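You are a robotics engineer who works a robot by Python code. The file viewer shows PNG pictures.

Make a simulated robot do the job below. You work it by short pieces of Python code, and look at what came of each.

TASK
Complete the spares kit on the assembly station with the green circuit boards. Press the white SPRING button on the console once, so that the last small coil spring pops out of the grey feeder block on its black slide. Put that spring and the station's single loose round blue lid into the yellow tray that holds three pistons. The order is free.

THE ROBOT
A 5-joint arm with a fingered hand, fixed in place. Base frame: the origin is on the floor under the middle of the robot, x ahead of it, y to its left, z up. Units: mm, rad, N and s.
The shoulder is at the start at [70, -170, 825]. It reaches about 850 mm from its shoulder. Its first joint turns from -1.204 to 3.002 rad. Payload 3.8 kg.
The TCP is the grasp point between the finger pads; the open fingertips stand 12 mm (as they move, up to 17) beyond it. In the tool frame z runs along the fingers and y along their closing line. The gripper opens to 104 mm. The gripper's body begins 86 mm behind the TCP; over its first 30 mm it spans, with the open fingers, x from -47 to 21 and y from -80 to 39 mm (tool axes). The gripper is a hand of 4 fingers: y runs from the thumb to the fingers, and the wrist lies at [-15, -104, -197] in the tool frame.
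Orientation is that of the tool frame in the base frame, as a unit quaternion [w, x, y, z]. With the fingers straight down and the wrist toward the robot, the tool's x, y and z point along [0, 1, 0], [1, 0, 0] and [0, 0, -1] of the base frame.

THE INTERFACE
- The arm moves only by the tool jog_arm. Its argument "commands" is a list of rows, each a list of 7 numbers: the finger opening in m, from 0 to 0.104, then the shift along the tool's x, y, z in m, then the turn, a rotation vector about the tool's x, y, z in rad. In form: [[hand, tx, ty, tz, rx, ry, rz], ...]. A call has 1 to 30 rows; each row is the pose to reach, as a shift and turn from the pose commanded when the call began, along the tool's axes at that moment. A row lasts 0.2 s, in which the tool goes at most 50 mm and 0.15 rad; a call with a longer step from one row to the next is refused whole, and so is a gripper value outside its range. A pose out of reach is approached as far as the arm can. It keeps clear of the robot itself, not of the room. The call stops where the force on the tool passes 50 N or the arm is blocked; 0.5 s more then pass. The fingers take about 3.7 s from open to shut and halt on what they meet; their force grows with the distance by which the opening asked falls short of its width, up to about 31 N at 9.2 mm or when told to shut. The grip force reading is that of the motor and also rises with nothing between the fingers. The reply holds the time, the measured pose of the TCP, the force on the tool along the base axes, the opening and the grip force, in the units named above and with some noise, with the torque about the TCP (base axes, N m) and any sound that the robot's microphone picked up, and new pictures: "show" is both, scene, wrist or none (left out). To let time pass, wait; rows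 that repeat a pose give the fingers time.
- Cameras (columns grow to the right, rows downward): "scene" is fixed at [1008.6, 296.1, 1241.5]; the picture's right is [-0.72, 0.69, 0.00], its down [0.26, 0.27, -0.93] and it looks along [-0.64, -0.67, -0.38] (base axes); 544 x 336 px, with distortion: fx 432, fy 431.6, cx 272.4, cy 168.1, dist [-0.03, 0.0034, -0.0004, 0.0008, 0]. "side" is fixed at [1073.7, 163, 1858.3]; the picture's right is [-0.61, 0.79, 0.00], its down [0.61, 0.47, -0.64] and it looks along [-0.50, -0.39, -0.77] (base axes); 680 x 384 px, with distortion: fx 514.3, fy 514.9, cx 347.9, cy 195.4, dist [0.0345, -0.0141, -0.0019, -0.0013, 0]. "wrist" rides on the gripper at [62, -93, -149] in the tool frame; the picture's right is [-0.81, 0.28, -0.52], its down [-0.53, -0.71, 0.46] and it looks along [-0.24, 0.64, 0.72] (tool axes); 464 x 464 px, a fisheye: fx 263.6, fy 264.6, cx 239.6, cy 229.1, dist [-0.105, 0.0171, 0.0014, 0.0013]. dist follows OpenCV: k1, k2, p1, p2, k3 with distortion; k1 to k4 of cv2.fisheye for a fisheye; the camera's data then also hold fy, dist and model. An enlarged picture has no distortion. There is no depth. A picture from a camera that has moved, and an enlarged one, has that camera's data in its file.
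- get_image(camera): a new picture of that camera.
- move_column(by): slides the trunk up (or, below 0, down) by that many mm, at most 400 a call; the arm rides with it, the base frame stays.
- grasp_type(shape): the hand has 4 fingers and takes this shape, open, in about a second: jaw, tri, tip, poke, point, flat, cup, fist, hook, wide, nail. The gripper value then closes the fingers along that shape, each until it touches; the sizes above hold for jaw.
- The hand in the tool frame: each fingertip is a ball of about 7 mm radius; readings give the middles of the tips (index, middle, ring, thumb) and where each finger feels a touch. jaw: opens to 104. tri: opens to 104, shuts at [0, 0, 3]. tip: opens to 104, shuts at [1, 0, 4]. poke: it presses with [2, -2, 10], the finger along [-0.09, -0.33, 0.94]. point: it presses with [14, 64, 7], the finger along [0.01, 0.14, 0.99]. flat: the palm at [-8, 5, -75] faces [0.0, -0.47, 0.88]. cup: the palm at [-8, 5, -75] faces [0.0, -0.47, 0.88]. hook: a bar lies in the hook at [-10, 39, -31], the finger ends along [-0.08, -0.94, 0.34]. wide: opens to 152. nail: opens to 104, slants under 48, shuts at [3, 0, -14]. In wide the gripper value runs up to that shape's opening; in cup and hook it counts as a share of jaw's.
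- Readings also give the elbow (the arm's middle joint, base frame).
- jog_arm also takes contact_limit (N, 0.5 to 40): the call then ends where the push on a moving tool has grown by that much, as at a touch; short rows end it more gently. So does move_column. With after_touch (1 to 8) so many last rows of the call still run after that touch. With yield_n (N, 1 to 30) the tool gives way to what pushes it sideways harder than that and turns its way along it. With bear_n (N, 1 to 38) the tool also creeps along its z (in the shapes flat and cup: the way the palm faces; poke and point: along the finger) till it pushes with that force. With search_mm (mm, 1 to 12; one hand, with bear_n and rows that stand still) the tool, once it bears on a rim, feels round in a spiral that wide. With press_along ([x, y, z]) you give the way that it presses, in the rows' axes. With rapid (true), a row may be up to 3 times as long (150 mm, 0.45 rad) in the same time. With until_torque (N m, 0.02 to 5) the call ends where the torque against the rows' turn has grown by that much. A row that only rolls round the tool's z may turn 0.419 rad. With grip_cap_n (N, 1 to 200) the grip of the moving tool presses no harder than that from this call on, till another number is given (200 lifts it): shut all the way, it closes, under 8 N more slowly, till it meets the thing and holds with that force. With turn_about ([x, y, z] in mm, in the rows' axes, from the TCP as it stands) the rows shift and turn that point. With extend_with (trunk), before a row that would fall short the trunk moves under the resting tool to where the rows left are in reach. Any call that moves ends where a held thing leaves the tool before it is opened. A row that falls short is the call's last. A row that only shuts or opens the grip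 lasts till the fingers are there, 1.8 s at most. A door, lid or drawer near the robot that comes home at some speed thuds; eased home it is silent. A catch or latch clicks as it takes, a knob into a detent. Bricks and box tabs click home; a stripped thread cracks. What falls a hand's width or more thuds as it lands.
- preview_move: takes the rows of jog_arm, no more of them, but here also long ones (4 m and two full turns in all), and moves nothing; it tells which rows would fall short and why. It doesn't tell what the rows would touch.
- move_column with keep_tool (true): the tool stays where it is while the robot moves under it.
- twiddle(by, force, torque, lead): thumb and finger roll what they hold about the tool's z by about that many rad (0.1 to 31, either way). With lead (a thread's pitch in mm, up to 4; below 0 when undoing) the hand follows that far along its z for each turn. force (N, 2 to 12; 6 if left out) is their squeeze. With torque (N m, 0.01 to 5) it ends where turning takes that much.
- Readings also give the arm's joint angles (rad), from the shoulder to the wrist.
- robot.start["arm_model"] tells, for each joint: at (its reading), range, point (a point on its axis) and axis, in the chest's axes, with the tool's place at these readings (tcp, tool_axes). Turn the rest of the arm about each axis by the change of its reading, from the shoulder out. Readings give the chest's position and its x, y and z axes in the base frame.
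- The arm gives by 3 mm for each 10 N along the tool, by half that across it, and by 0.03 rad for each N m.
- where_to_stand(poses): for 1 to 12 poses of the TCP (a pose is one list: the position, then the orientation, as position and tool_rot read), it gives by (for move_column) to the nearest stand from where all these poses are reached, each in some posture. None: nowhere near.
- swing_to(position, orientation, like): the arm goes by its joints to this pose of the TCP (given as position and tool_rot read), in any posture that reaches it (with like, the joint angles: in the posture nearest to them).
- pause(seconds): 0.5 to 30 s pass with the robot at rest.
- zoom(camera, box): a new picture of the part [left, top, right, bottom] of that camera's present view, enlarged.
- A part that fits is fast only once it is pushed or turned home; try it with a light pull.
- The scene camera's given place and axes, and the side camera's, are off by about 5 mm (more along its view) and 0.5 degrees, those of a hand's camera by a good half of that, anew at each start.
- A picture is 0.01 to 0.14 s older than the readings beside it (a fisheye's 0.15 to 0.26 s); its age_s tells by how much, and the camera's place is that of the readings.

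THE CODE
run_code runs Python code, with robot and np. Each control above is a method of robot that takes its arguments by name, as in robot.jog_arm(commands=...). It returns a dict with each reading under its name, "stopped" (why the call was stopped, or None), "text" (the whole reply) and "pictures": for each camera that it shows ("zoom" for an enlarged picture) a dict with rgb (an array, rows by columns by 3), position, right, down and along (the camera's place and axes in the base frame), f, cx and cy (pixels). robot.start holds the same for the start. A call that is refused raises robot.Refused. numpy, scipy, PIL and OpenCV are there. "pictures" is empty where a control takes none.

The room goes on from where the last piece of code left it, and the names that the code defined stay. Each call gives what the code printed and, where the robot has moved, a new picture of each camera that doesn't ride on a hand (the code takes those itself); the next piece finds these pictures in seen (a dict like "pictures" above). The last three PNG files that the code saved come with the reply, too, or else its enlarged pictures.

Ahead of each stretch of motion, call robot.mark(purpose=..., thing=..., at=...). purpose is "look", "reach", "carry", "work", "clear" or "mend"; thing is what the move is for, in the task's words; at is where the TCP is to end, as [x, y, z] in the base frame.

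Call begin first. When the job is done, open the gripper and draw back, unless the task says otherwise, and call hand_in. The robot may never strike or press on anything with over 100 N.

Request:
begin()

```text
The code runs in /workdir/runs/start0.
time: 0.0
position: [598.5, -16.5, 1063.6]
tool_rot: [0.0, 0.708, 0.706, 0.0]
force: [-0.2, 0.2, 0.0]
ft_torque: [-0.02, -0.01, 0.02]
width: 103.7
grasp_force: 0.0
shape: jaw
fingertips: [[5.8, 57.8, 2.4], [-11.6, 58.7, 4.0], [-28.4, 58.9, -0.2], [-0.5, -59.2, 2.0]]
joint angles: [2.217, -0.227, 0.0, 0.333, 0.0, -1.904, 0.227]
elbow: [315.4, -93.3, 1045.7]
trunk travel left (down, up): [-277.0, 663.0]
chest position: [1.1, -0.5, 824.3]
chest axes: [[1.0, 0.0002, 0.0], [-0.0002, 1.0, 0.0001], [0.0, -0.0001, 1.0]]
at 0 s; pictures: scene, side
```

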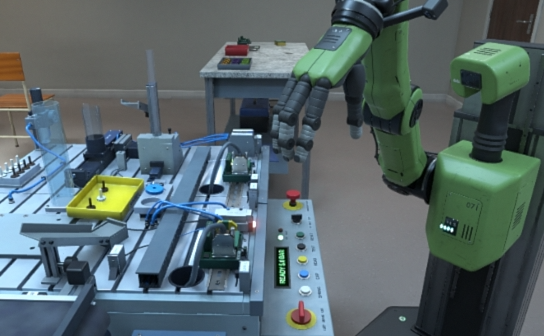

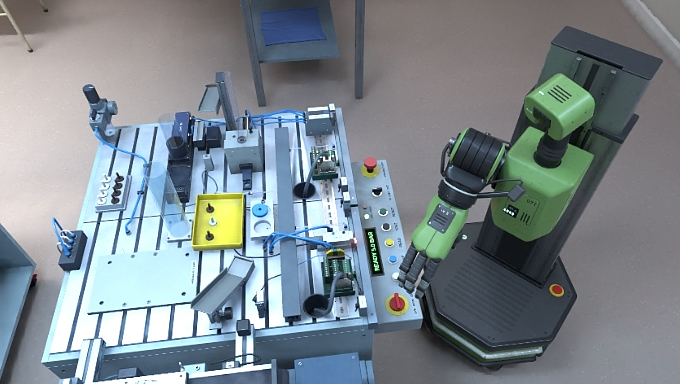

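```python
import json
from PIL import Image
print({k:v for k,v in robot.start.items() if k not in ('pictures',)})
for c,p in robot.start['pictures'].items():
    print(c,{k:(v if k!='rgb' else v.shape) for k,v in p.items()})
z1=robot.zoom(camera='side',box=[340,140,450,330])
z2=robot.zoom(camera='side',box=[140,90,300,260])
z3=robot.zoom(camera='scene',box=[40,110,200,240])
for z in (z1,z2,z3):
    p=z['pictures']['zoom'];print({k:(v if k!='rgb' else v.shape) for k,v in p.items()})
```

```text
{'stopped': None, 'text': 'time: 0.0\nposition: [598.5, -16.5, 1063.6]\ntool_rot: [0.0, 0.708, 0.706, 0.0]\nforce: [-0.2, 0.2, 0.0]\nft_torque: [-0.02, -0.01, 0.02]\nwidth: 103.7\ngrasp_force: 0.0\nshape: jaw\nfingertips: [[5.8, 57.8, 2.4], [-11.6, 58.7, 4.0], [-28.4, 58.9, -0.2], [-0.5, -59.2, 2.0]]\njoint angles: [2.217, -0.227, 0.0, 0.333, 0.0, -1.904, 0.227]\nelbow: [315.4, -93.3, 1045.7]\ntrunk travel left (down, up): [-277.0, 663.0]\nchest position: [1.1, -0.5, 824.3]\nchest axes: [[1.0, 0.0002, 0.0], [-0.0002, 1.0, 0.0001], [0.0, -0.0001, 1.0]]', 'time': 0.0, 'position': [598.5, -16.5, 1063.6], 'tool_rot': [0.0, 0.708, 0.706, 0.0], 'force': [-0.2, 0.2, 0.0], 'ft_torque': [-0.02, -0.01, 0.02], 'width': 103.7, 'grasp_force': 0.0, 'shape': 'jaw', 'fingertips': [[5.8, 57.8, 2.4], [-11.6, 58.7, 4.0], [-28.4, 58.9, -0.2], [-0.5, -59.2, 2.0]], 'joint angles': [2.217, -0.227, 0.0, 0.333, 0.0, -1.904, 0.227], 'elbow': [315.4, -93.3, 1045.7], 'trunk travel left (down, up)': [-277.0, 663.0], 'chest position': [1.1, -0.5, 824.3], 'chest axes': [[1.0, 0.0002, 0.0], [-0.0002, 1.0, 0.0001], [0.0, -0.0001, 1.0]], 'arm_model': {'at': [2.2157, -0.22619, 0.0, 0.33406, 0.0, -1.90398, 0.22619], 'range': [[-1.15192, 2.96706], [-0.40143, 2.56563], [0.0, 0.0], [0.03491, 2.51327], [0.0, 0.0], [-2.00713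, 2.00713], [-3.00197, 3.00197]], 'point': [[70.0, -100.4, 0.1], [70.0, -169.5, 0.1], [149.3, -146.7, 59.8], [316.5, -93.3, 222.7], [389.8, -71.9, 280.0], [493.6, -31.1, 437.2], [526.7, -31.0, 393.2]], 'axis': [[0.0, -1.0, 0.0001], [0.6012, -0.0001, -0.7991], [0.0, 0.0, 0.0], [0.1793, -0.9745, 0.135], [0.0, 0.0, 0.0], [0.1793, -0.9745, 0.135], [0.6019, 0.0001, -0.7986]], 'slides': [False, False, False, False, False, False, False], 'tcp': [598.1, -16.0, 239.9], 'tool_axes': [[-0.0002, 1.0, 0.0001], [1.0, 0.0002, 0.0001], [0.0001, 0.0001, -1.0]]}}
scene {'position': array([1008.6,  296.1, 1241.5]), 'right': array([-0.72 ,  0.694,  0.   ]), 'down': array([ 0.262 ,  0.2718, -0.926 ]), 'along': array([-0.6426, -0.6667, -0.3776]), 'f': 432.0, 'cx': 272.4, 'cy': 168.1, 'fy': 431.6, 'dist': array([-0.03  ,  0.0034, -0.0004,  0.0008,  0.    ]), 'model': 'radial', 'age_s': 0.12, 'rgb': (336, 544, 3)}
wrist {'position': array([ 507.4,   46.4, 1212.8]), 'right': array([ 0.2761, -0.8103,  0.5168]), 'down': array([-0.7127, -0.5333, -0.4556]), 'along': array([ 0.6448, -0.2426, -0.7248]), 'f': 263.6, 'cx': 239.6, 'cy': 229.1, 'fy': 264.6, 'dist': array([-0.105 ,  0.0171,  0.0014,  0.0013]), 'model': 'fisheye', 'age_s': 0.221, 'rgb': (464, 464, 3)}
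side {'position': array([1073.7,  163. , 1858.3]), 'right': array([-0.6147,  0.7888,  0.    ]), 'down': array([ 0.6087,  0.4744, -0.6359]), 'along': array([-0.5016, -0.3909, -0.7717]), 'f': 514.3, 'cx': 347.9, 'cy': 195.4, 'fy': 514.9, 'dist': array([ 0.0345, -0.0141, -0.0019, -0.0013,  0.    ]), 'model': 'radial', 'age_s': 0.108, 'rgb': (384, 680, 3)}
{'position': array([1073.7,  163. , 1858.3]), 'right': array([-0.6147,  0.7888,  0.    ]), 'down': array([ 0.6087,  0.4744, -0.6359]), 'along': array([-0.5016, -0.3909, -0.7717]), 'f': 1044.3, 'cx': 244.3, 'cy': 112.1, 'age_s': 0.108, 'rgb': (385, 680, 3)}
{'position': array([1073.7,  163. , 1858.3]), 'right': array([-0.6147,  0.7888,  0.    ]), 'down': array([ 0.6087,  0.4744, -0.6359]), 'along': array([-0.5016, -0.3909, -0.7717]), 'f': 1168.2, 'cx': 628.7, 'cy': 238.3, 'age_s': 0.108, 'rgb': (385, 680, 3)}
{'position': array([1008.6,  296.1, 1241.5]), 'right': array([-0.72 ,  0.694,  0.   ]), 'down': array([ 0.262 ,  0.2718, -0.926 ]), 'along': array([-0.6426, -0.6667, -0.3776]), 'f': 1093.3, 'cx': 660.9, 'cy': 148.5, 'age_s': 0.12, 'rgb': (333, 544, 3)}
at 0 s; pictures: 002_zoom.png, 003_zoom.png, 004_zoom.png
```

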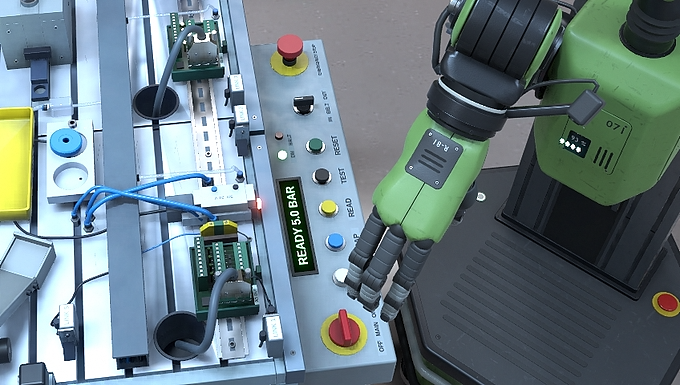

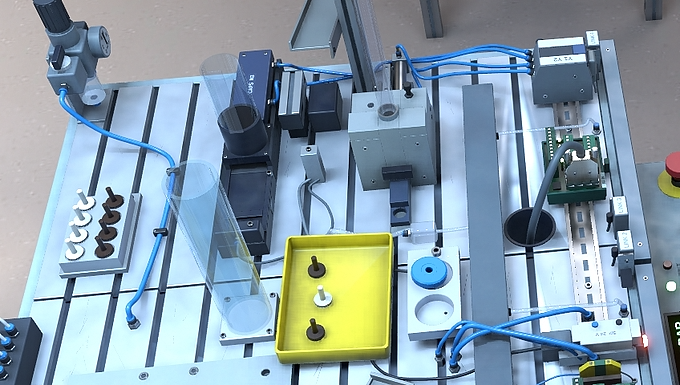

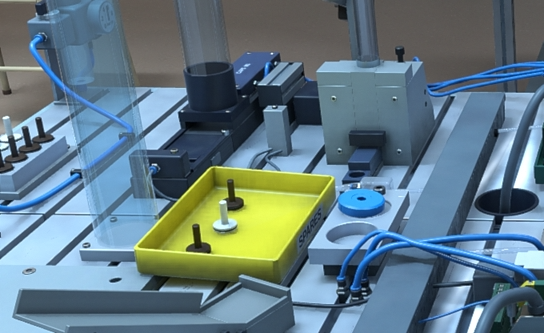

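```python
import cv2
Z={}
def zoom(name,cam,box,scale=1.5):
    z=robot.zoom(camera=cam,box=box)
    p=z['pictures']['zoom']; Z[name]=p
    im=Image.fromarray(p['rgb'])
    im.save(f'{name}.png')
    print(name,p['f'],p['cx'],p['cy'],p['rgb'].shape)
    return p
zoom('sc_con','scene',[265,225,345,335])
zoom('sd_con','side',[365,235,425,295])
w=robot.get_image(camera='wrist')['pictures']['wrist']; Z['w0']=w
Image.fromarray(w['rgb']).resize((928,928),Image.LANCZOS).save('w0.png')
```

```text
sc_con 1294.9 173.9 -170.8 (333, 544, 3)
sd_con 3306.8 37.1 -254.6 (385, 680, 3)
at 0 s; pictures: sc_con.png, sd_con.png, w0.png
```

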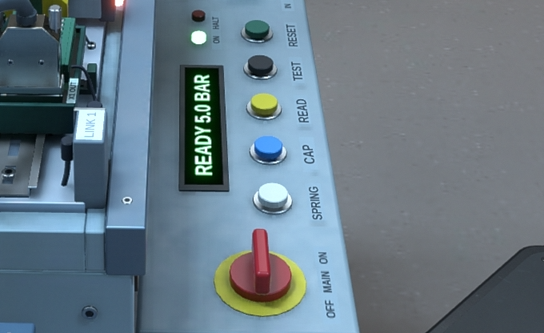

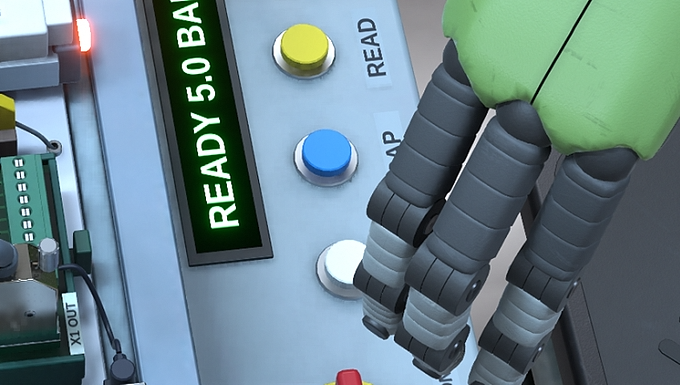

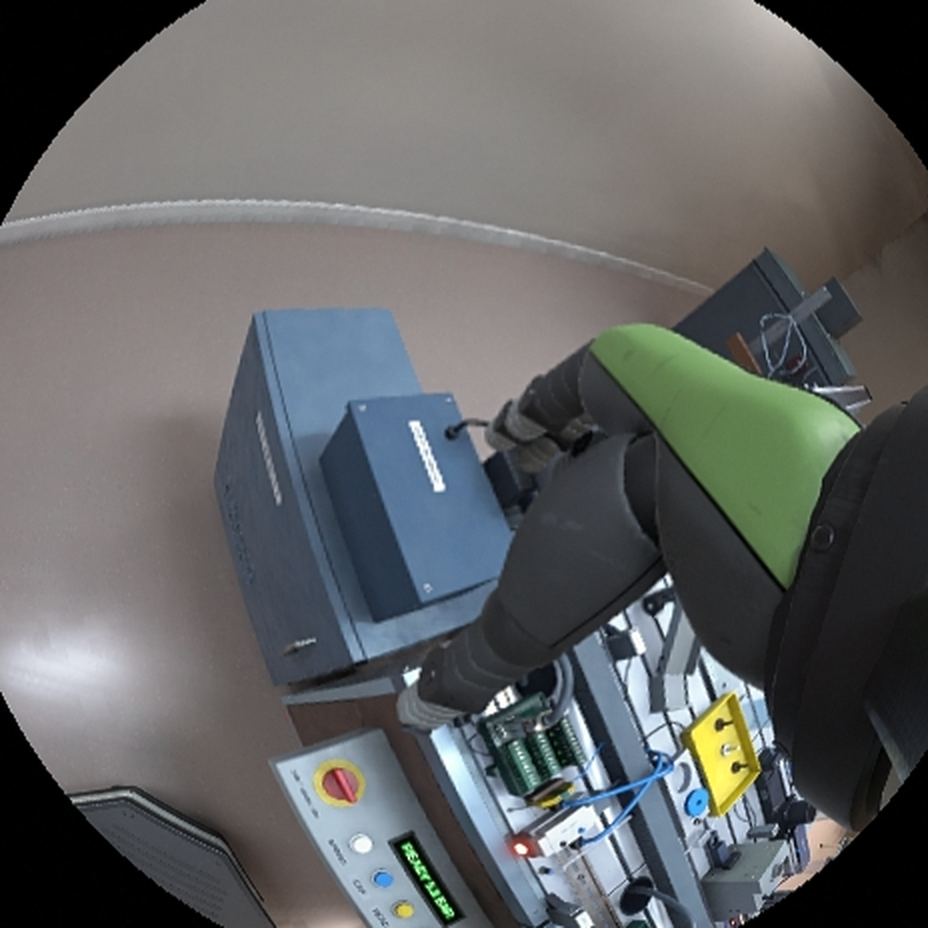

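```python
zoom('sd_feed','side',[215,165,285,230])
zoom('sc_feed','scene',[115,145,195,205])
zoom('sd_tray','side',[185,188,260,256])
```

```text
sd_feed 3050.5 918.9 179.8 (385, 680, 3)
sc_feed 2382.6 922.1 127.8 (333, 544, 3)
sd_tray 2915.7 1048.3 41.8 (385, 680, 3)
at 0 s; pictures: sd_feed.png, sc_feed.png, sd_tray.png
```

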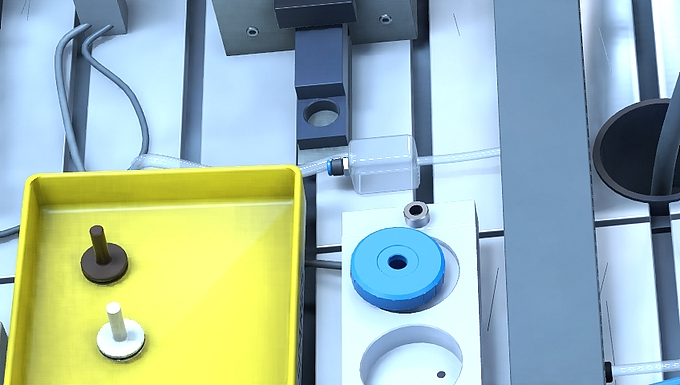

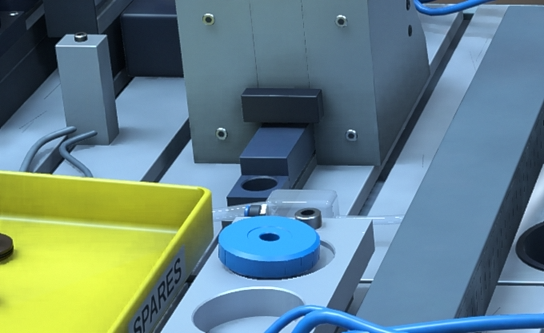

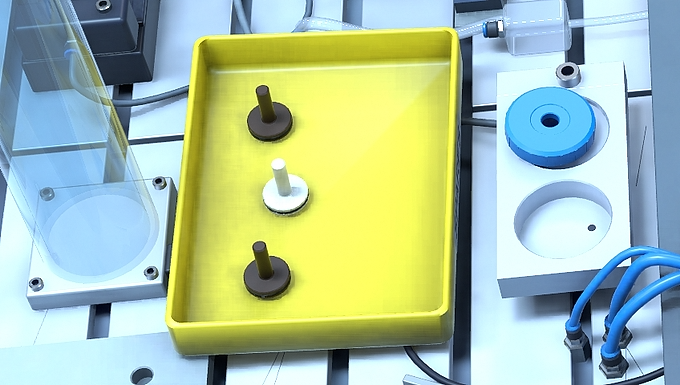

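```python
from scipy.spatial.transform import Rotation as R
np.set_printoptions(precision=3,suppress=True,linewidth=150)
def ray(p,u,v):
    if isinstance(p,str): p=Z[p]
    K=np.array([[p['f'],0,p['cx']],[0,p.get('fy',p['f']),p['cy']],[0,0,1.]])
    pt=np.array([[[u,v]]],float)
    if p.get('model')=='fisheye':
        n=cv2.fisheye.undistortPoints(pt,K,np.array(p['dist'],float))[0,0]
    elif 'dist' in p:
        n=cv2.undistortPoints(pt,K,np.array(p['dist'],float))[0,0]
    else:
        n=np.array([(u-p['cx'])/p['f'],(v-p['cy'])/p['f']])
    d=n[0]*np.array(p['right'])+n[1]*np.array(p['down'])+np.array(p['along'])
    return np.array(p['position'],float),d/np.linalg.norm(d)
def tri(*obs):
    A=np.zeros((3,3));b=np.zeros(3);rs=[ray(*o) for o in obs]
    for o,d in rs:
        M=np.eye(3)-np.outer(d,d);A+=M;b+=M@o
    X=np.linalg.solve(A,b)
    return X,np.array([np.linalg.norm(np.cross(X-o,d)) for o,d in rs])
def onz(p,u,v,z):
    o,d=ray(p,u,v);return o+d*(z-o[2])/d[2]
def proj(p,X):
    if isinstance(p,str): p=Z[p]
    X=np.atleast_2d(np.array(X,float))-np.array(p['position'])
    C=np.stack([X@p['right'],X@p['down'],X@p['along']],1)
    K=np.array([[p['f'],0,p['cx']],[0,p.get('fy',p['f']),p['cy']],[0,0,1.]])
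    if p.get('model')=='fisheye':
        return cv2.fisheye.projectPoints(C[None],np.zeros(3),np.zeros(3),K,np.array(p['dist'],float))[0][0]
    return cv2.projectPoints(C,np.zeros(3),np.zeros(3),K,np.array(p.get('dist',np.zeros(5)),float))[0][:,0]
pts={
'lid':[('sd_feed',398,261.5),('sc_feed',269.5,236.5)],
'pocket':[('sd_feed',321.5,113),('sc_feed',259.5,184)],
'bolt':[('sd_feed',416,210),('sc_feed',308,212.5)],
'fscrewL':[('sd_feed',252,31),('sc_feed',221,133.5)],
'fscrewR':[('sd_feed',385.5,19),('sc_feed',351.5,135)],
'yellowbtn':[('sd_con',304,43),('sc_con',263.5,101.5)],
'bluebtn':[('sd_con',327,150),('sc_con',268,145)],
'whitebtn':[('sd_con',349,261),('sc_con',272.5,193)],
}
for k,o in pts.items(): print(k,*tri(*o))
print(tri(('sc_con',272.5,193),('w0',360.5/2-.25,843/2-.25)))
print(tri(('sd_con',349,261),('w0',360.5/2-.25,843/2-.25)))
zoom('w0_btn','wrist',[140,370,230,464])
zoom('w0_lid','wrist',[325,340,395,450])
zoom('sc_tray','scene',[62,165,152,225])
```

```text
lid [ 593.932 -495.827  847.862] [7.438 7.438]
pocket [ 542.846 -597.914  823.221] [7.982 7.982]
bolt [ 567.886 -511.155  845.161] [7.548 7.548]
fscrewL [ 529.18  -655.724  826.445] [8.268 8.268]
fscrewR [ 485.965 -613.806  825.715] [8.363 8.363]
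yellowbtn [ 381.133 -244.204  687.086] [9.836 9.836]
bluebtn [ 418.981 -205.691  686.904] [9.557 9.557]
whitebtn [ 456.374 -168.283  686.191] [9.085 9.085]
(array([ 448.391, -174.641,  670.474]), array([9.679, 9.679]))
(array([ 444.844, -163.968,  678.392]), array([1.636, 1.636]))
w0_btn 445.0 397.8 -272.6 (464, 464, 3)
w0_lid 261.7 -97.4 -97.4 (464, 464, 3)
sc_tray 2372.8 1186.4 17.1 (333, 544, 3)
at 0 s; pictures: w0_btn.png, w0_lid.png, sc_tray.png
```

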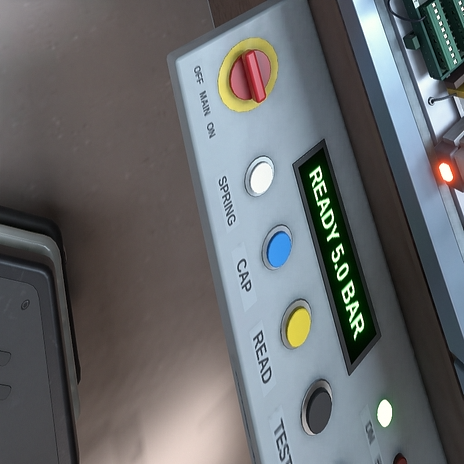

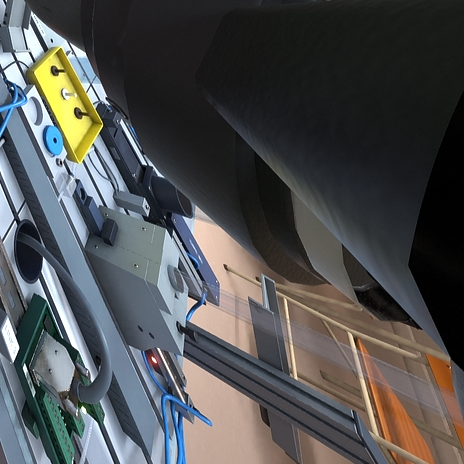

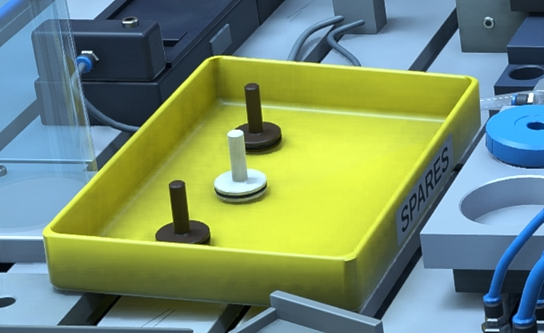

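```python
def Rq(q): return R.from_quat([q[1],q[2],q[3],q[0]]).as_matrix()
def qR(M):
    q=R.from_matrix(M).as_quat(); return [float(q[3]),float(q[0]),float(q[1]),float(q[2])]
s=robot.start
tips0=np.array(s['position'])+np.array(s['fingertips'])@Rq(s['tool_rot']).T
print(tips0)
def overlay(name,P,out=None,rad=None,scale=1.5,pfun=None):
    p=Z[name]; im=cv2.resize(p['rgb'],None,fx=scale,fy=scale,interpolation=cv2.INTER_CUBIC).copy()
    P=np.atleast_2d(P)
    for X,(u,v) in zip(P,(pfun or proj)(name,P)):
        c=(int(round((u+.5)*scale-.5)),int(round((v+.5)*scale-.5)))
        cv2.circle(im,c,1,(255,0,0),-1)
        if rad: cv2.circle(im,c,int(rad*p['f']*scale/((X-p['position'])@p['along'])),(255,0,0),1)
    Image.fromarray(im).save(out or name+'.png')
zoom('sc_hand','scene',[262,95,372,170]); overlay('sc_hand',tips0,rad=7,scale=2)
zoom('sd_hand','side',[380,245,445,308]); overlay('sd_hand',tips0,rad=7)
zoom('w0_hand','wrist',[150,180,340,380]); overlay('w0_hand',tips0,rad=7,scale=2)
```

```text
[[ 656.316  -10.864 1061.2  ]
 [ 657.167  -28.266 1059.6  ]
 [ 657.319  -45.067 1063.8  ]
 [ 539.299  -16.833 1061.6  ]]
sc_hand 1911.8 74.3 324.3 (333, 544, 3)
sd_hand 3148.9 -55.7 -303.5 (385, 680, 3)
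w0_hand 497.1 216.6 100.0 (464, 464, 3)
at 0 s; pictures: sc_hand.png, sd_hand.png, w0_hand.png
```

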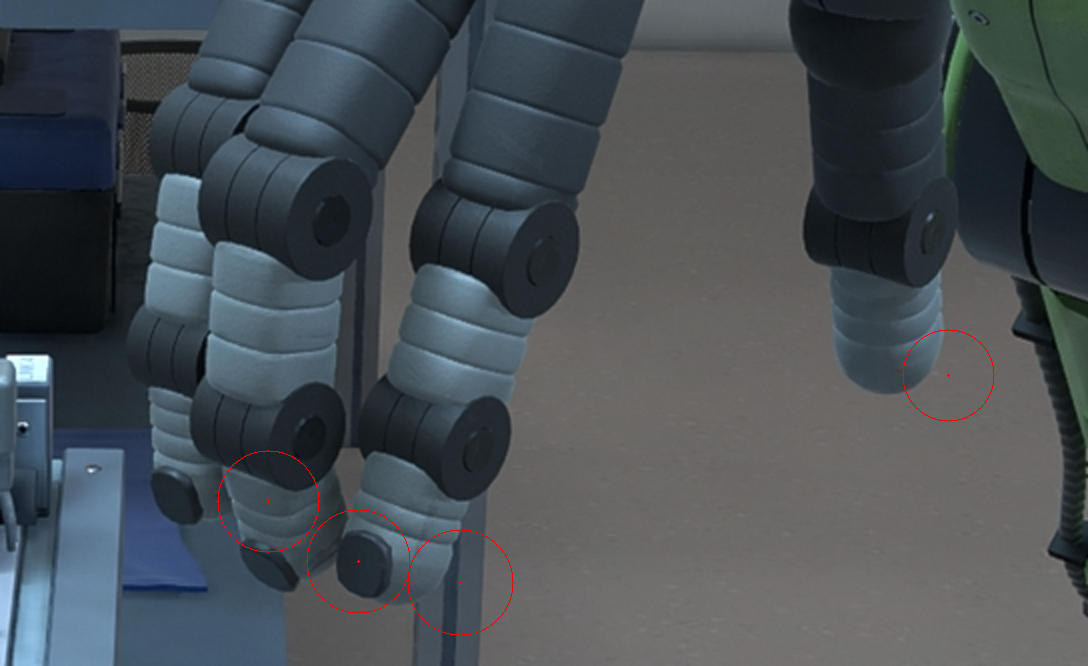

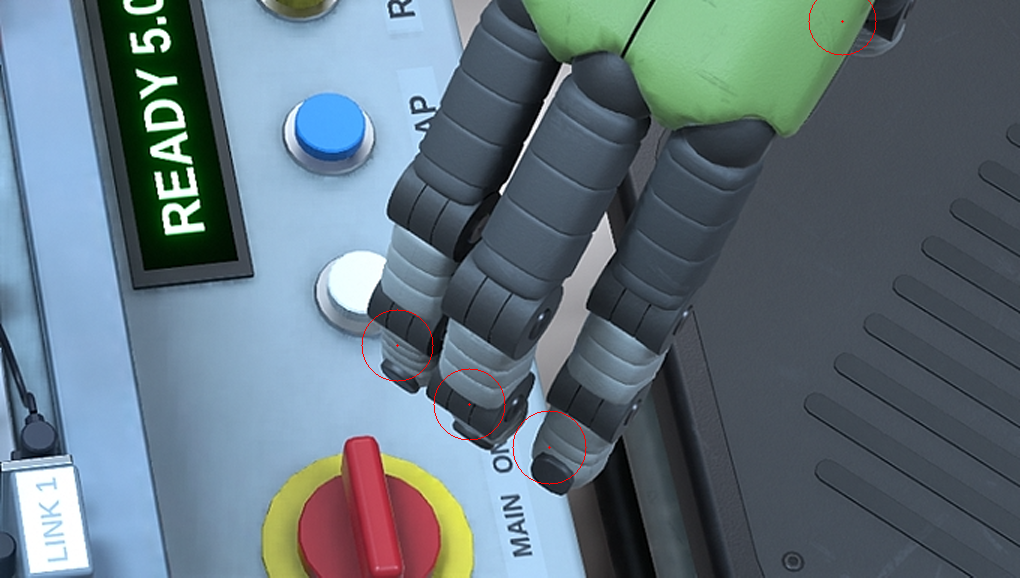

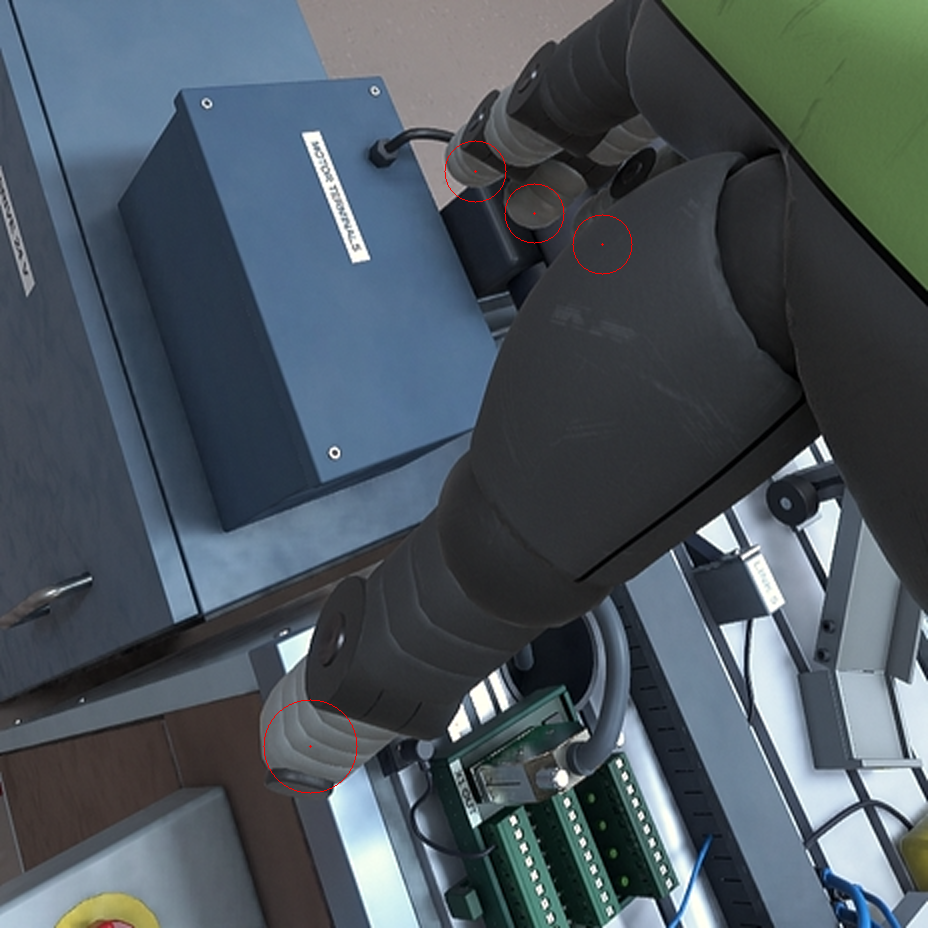

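```python
zoom('w0_lid2','wrist',[332,380,372,436]); overlay('w0_lid2',[[0,0,0]],scale=2)
zoom('w0_tray','wrist',[335,345,385,410]); overlay('w0_tray',[[0,0,0]],scale=2)
zoom('w0_btn2','wrist',[160,405,220,464]); overlay('w0_btn2',[[0,0,0]],scale=2)
```

```text
w0_lid2 721.2 -244.2 -520.6 (464, 464, 3)
w0_tray 794.7 -289.1 -408.8 (464, 464, 3)
w0_btn2 633.6 431.0 -532.8 (464, 464, 3)
at 0 s; pictures: w0_lid2.png, w0_tray.png, w0_btn2.png
```

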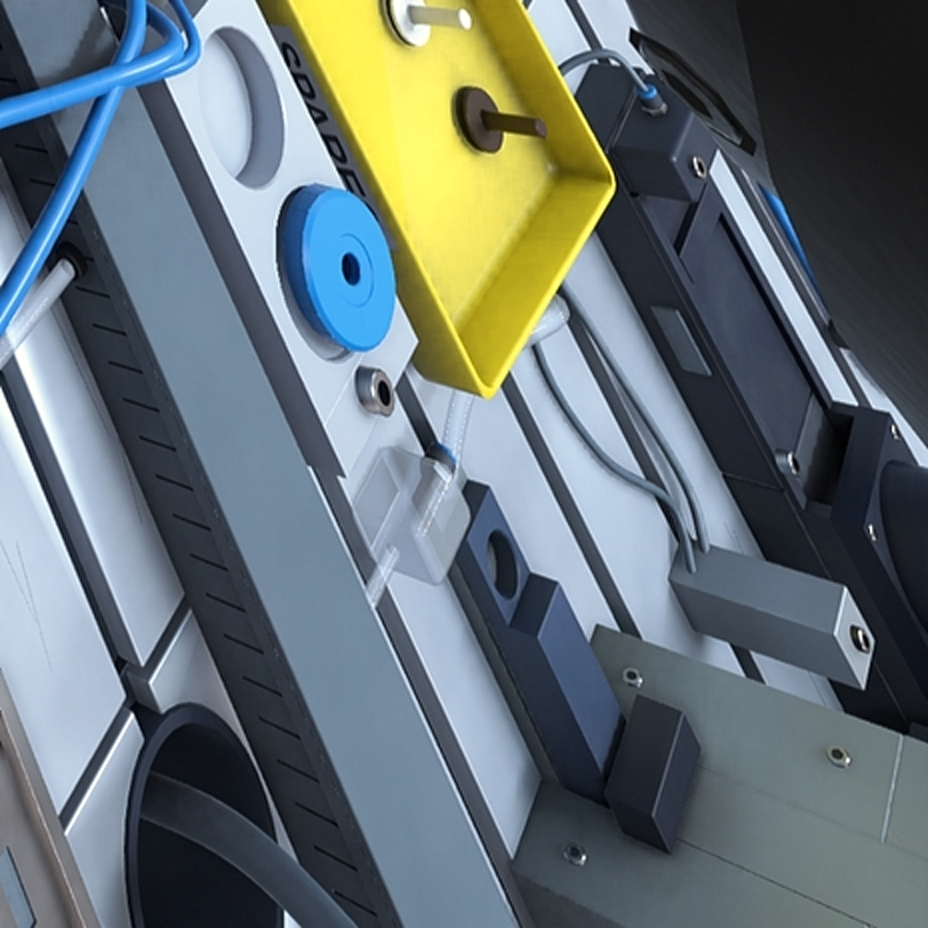

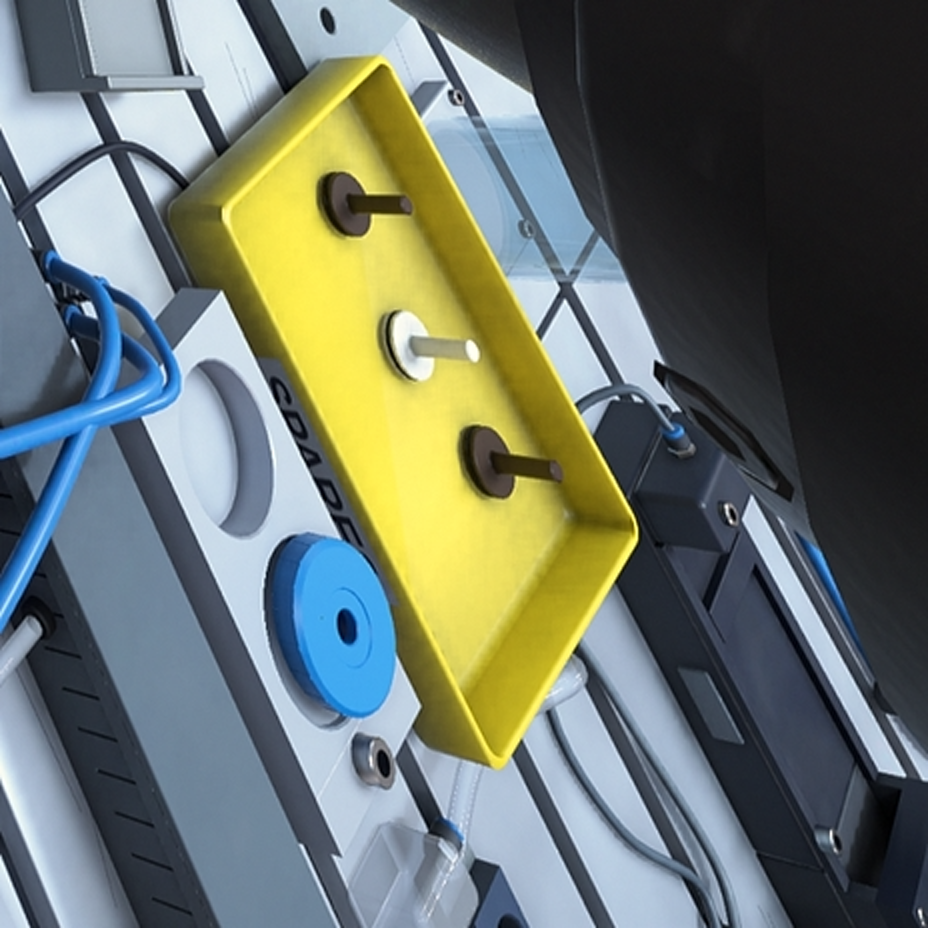

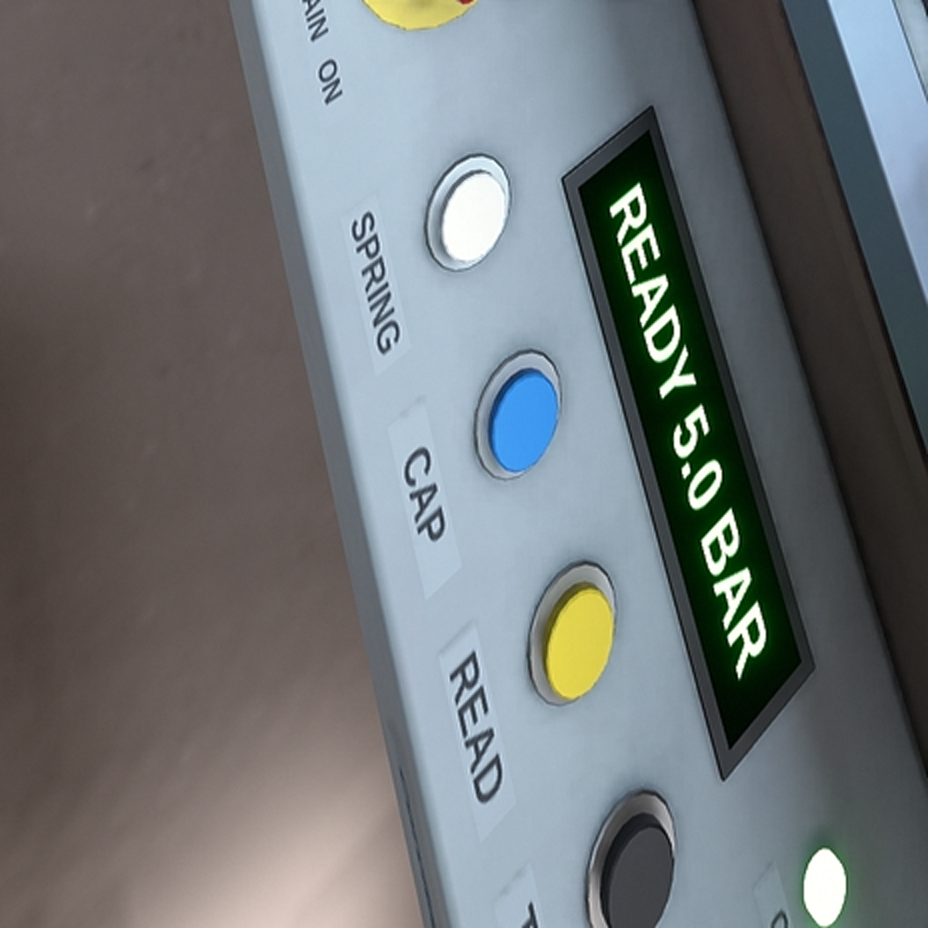

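```python
from scipy.optimize import least_squares
def S(n,u,v,s): return (n,(u+.5)/s-.5,(v+.5)/s-.5)
pts={
'lid':[('sd_feed',398,261.5),('sc_feed',269.5,236.5),S('w0_lid2',351,268,2),S('w0_tray',346.5,626,2),('sd_tray',550,120)],
'pocket':[('sd_feed',321.5,113),('sc_feed',259.5,184),S('w0_lid2',502,564,2)],
'bolt':[('sd_feed',416,210),('sc_feed',308,212.5),S('w0_lid2',383,392,2)],
'fscrewL':[('sd_feed',252,31),('sc_feed',221,133.5),S('w0_lid2',632,676,2)],
'fscrewR':[('sd_feed',385.5,19),('sc_feed',351.5,135),S('w0_lid2',575,853,2)],
'yellowbtn':[('sd_con',304,43),('sc_con',263.5,101.5),S('w0_btn2',581,644,2)],
'bluebtn':[('sd_con',327,150),('sc_con',268,145),S('w0_btn2',525,422,2)],
'whitebtn':[('sc_con',272.5,192.5),S('w0_btn2',475,216,2)],
'dispA':[('sd_con',273,257),('sc_con',229,190),S('w0_btn2',562,179,2)],
'dispB':[('sd_con',189,265),('sc_con',179,190),S('w0_btn2',653,106,2)],
'p1':[('sd_tray',262.5,89),('sc_tray',252,86),S('w0_tray',556,471,2)],
'p2':[('sd_tray',278,163),('sc_tray',235,133),S('w0_tray',473,350,2)],
'p3':[('sd_tray',259,245.5),('sc_tray',177,184),S('w0_tray',406,205,2)],
'tFR':[('sd_tray',456,30),('sc_tray',475,79),S('w0_tray',497,764,2)],
'tFL':[('sd_tray',199,39),('sc_tray',212,57.5),S('w0_tray',635,531,2)],
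'tNR':[('sd_tray',444,313),('sc_tray',351,259),S('w0_tray',226,211,2)],
'tNL':[('sd_tray',168,324),('sc_tray',46,234),S('w0_tray',384,59,2)],
}
known={ # name: (X, sigma_mm, obs)
'i':(tips0[0],[S('sc_hand',398,551,2),S('sd_hand',570,455,1.5),S('w0_hand',475,160,2)]),
'm':(tips0[1],[S('sc_hand',293,531,2),S('sd_hand',490,413,1.5),S('w0_hand',535,200,2)]),
'r':(tips0[2],[S('sc_hand',203,473,2),S('sd_hand',415,355,1.5)]),
't':(tips0[3],[S('sc_hand',888,345,2),S('sd_hand',868,24,1.5),S('w0_hand',308,737,2)]),
}
def camof(n): return 0 if n.startswith('sc') else 1 if n.startswith('sd') else 2
CAL=np.zeros((3,6))
def axes(p):
    A=np.stack([p['right'],p['down'],p['along']],1); U,_,V=np.linalg.svd(A); return U@V
def corr(n,cal=None):
    cal=CAL if cal is None else cal
    p=dict(Z[n]);c=cal[camof(n)];A=axes(p)
    p['position']=np.array(p['position'])+A@c[:3]
    A=A@R.from_rotvec(c[3:]).as_matrix()
    p['right'],p['down'],p['along']=A.T
    return p
def cproj(n,X): return proj(corr(n),X)
def ctri(*obs): return tri(*[(corr(n),u,v) for n,u,v in obs])
def conz(n,u,v,z): return onz(corr(n),u,v,z)
level=[['yellowbtn','bluebtn','whitebtn'],['p1','p2','p3'],['tFR','tFL','tNR','tNL'],['fscrewL','fscrewR']]
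def bundle(verbose=True):
    global CAL,P
    names=list(pts)
    x0=np.concatenate([CAL.ravel()]+[ctri(*pts[k])[0] for k in names])
    def res(x):
        cal=x[:18].reshape(3,6);X=dict(zip(names,x[18:].reshape(-1,3)));r=[]
        sg=np.array([[4,4,7,.007,.007,.007],[4,4,7,.007,.007,.007],[2.2,2.2,4,.004,.004,.004]])
        r+=list((cal/sg).ravel())
        cache={}
        def C(n):
            if n not in cache: cache[n]=corr(n,cal)
            return cache[n]
        for k in names:
            for n,u,v in pts[k]:
                p=C(n);d=(X[k]-p['position'])@p['along']
                r+=list((proj(p,X[k])[0]-[u,v])/np.hypot(0.8,0.3*p['f']/d))
        for k,(Xk,obs) in known.items():
            for n,u,v in obs:
                p=C(n);d=(Xk-p['position'])@p['along']
                r+=list((proj(p,Xk)[0]-[u,v])*d/p['f']/1.0)
        for g in level:
            zs=np.array([X[k][2] for k in g]); r+=list((zs-zs.mean())/0.3)
        return np.array(r)
    sol=least_squares(res,x0,x_scale='jac')
    CAL=sol.x[:18].reshape(3,6);P=dict(zip(names,sol.x[18:].reshape(-1,3)))
    sd=np.sqrt(np.diag(np.linalg.inv(sol.jac.T@sol.jac)))
    if verbose:
        print('cost',sol.cost,len(sol.fun)-len(x0));print(CAL*[1,1,1,57.3,57.3,57.3])
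        for i,k in enumerate(names): print(k,P[k].round(1),sd[18+3*i:21+3*i].round(1),ctri(*pts[k])[1].round(1))
bundle()
```

```text
cost 65.0739669517113 87
[[ 2.427 -6.05   1.317 -1.147  0.678 -0.834]
 [-1.987 -6.247  5.516 -0.436 -0.132 -0.394]
 [ 1.745  1.918  2.72  -0.285 -0.453  0.263]]
lid [ 578.2 -513.6  815.3] [1.5 2.9 2. ] [0.2 0.1 0.3 0.2 0.2]
pocket [ 523.7 -621.4  785.3] [1.8 3.7 2.4] [0.1 0.1 0.1]
bolt [ 551.3 -529.3  812.1] [1.6 3.1 2.1] [0.2 0.1 0.3]
fscrewL [ 509. -682.  787.] [2.  4.1 2.5] [0.1 0.1 0.2]
fscrewR [ 464.7 -638.2  787.1] [2.  3.9 2.5] [0.1 0.  0.1]
yellowbtn [ 359.6 -251.1  655.1] [2.  2.  2.7] [0.2 0.2 0.3]
bluebtn [ 398.4 -211.7  655.2] [1.7 1.8 2.7] [0.3 0.1 0.2]
whitebtn [ 437.5 -173.   655.3] [1.6 1.7 2.7] [0. 0.]
dispA [ 451.6 -201.1  649.1] [1.5 1.7 2.7] [0.2 0.2 0.1]
dispB [ 476.4 -226.6  648.2] [1.5 1.8 2.7] [0.2 0.3 0.2]
p1 [ 645.9 -630.   813.5] [1.8 3.6 2.2] [0.1 0.1 0.1]
p2 [ 669.9 -593.   813.3] [1.7 3.4 2.2] [0.1 0.  0. ]
p3 [ 705.4 -565.7  813.1] [1.7 3.3 2.2] [0.1 0.1 0.2]
tFR [ 563.3 -591.6  805.7] [1.7 3.4 2.2] [0.6 0.7 0.4]
tFL [ 641.5 -681.3  806.6] [1.9 4.  2.2] [0.2 0.5 0.3]
tNR [ 676.5 -481.4  805.2] [1.4 2.8 2.1] [0.3 0.7 0.6]
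tNL [ 754.9 -570.6  806.1] [1.7 3.3 2.2] [0.4 0.4 0.1]
at 0 s; pictures: none, as the robot has not moved
```

```python
def show(name,cam,box,scale=2):
    zoom(name,cam,box)
    im=cv2.resize(Z[name]['rgb'],None,fx=scale,fy=scale,interpolation=cv2.INTER_CUBIC)
    Image.fromarray(im).save(name+'.png')
show('sc_big','scene',[10,40,250,220])
show('sd_big','side',[130,60,340,200])
show('sd_f2','side',[215,120,275,200])
```

```text
sc_big 787.4 511.4 236.7 (333, 544, 3)
sd_big 1419.7 649.3 371.8 (385, 680, 3)
sd_f2 2482.6 835.1 362.5 (385, 680, 3)
at 0 s; pictures: sc_big.png, sd_big.png, sd_f2.png
```

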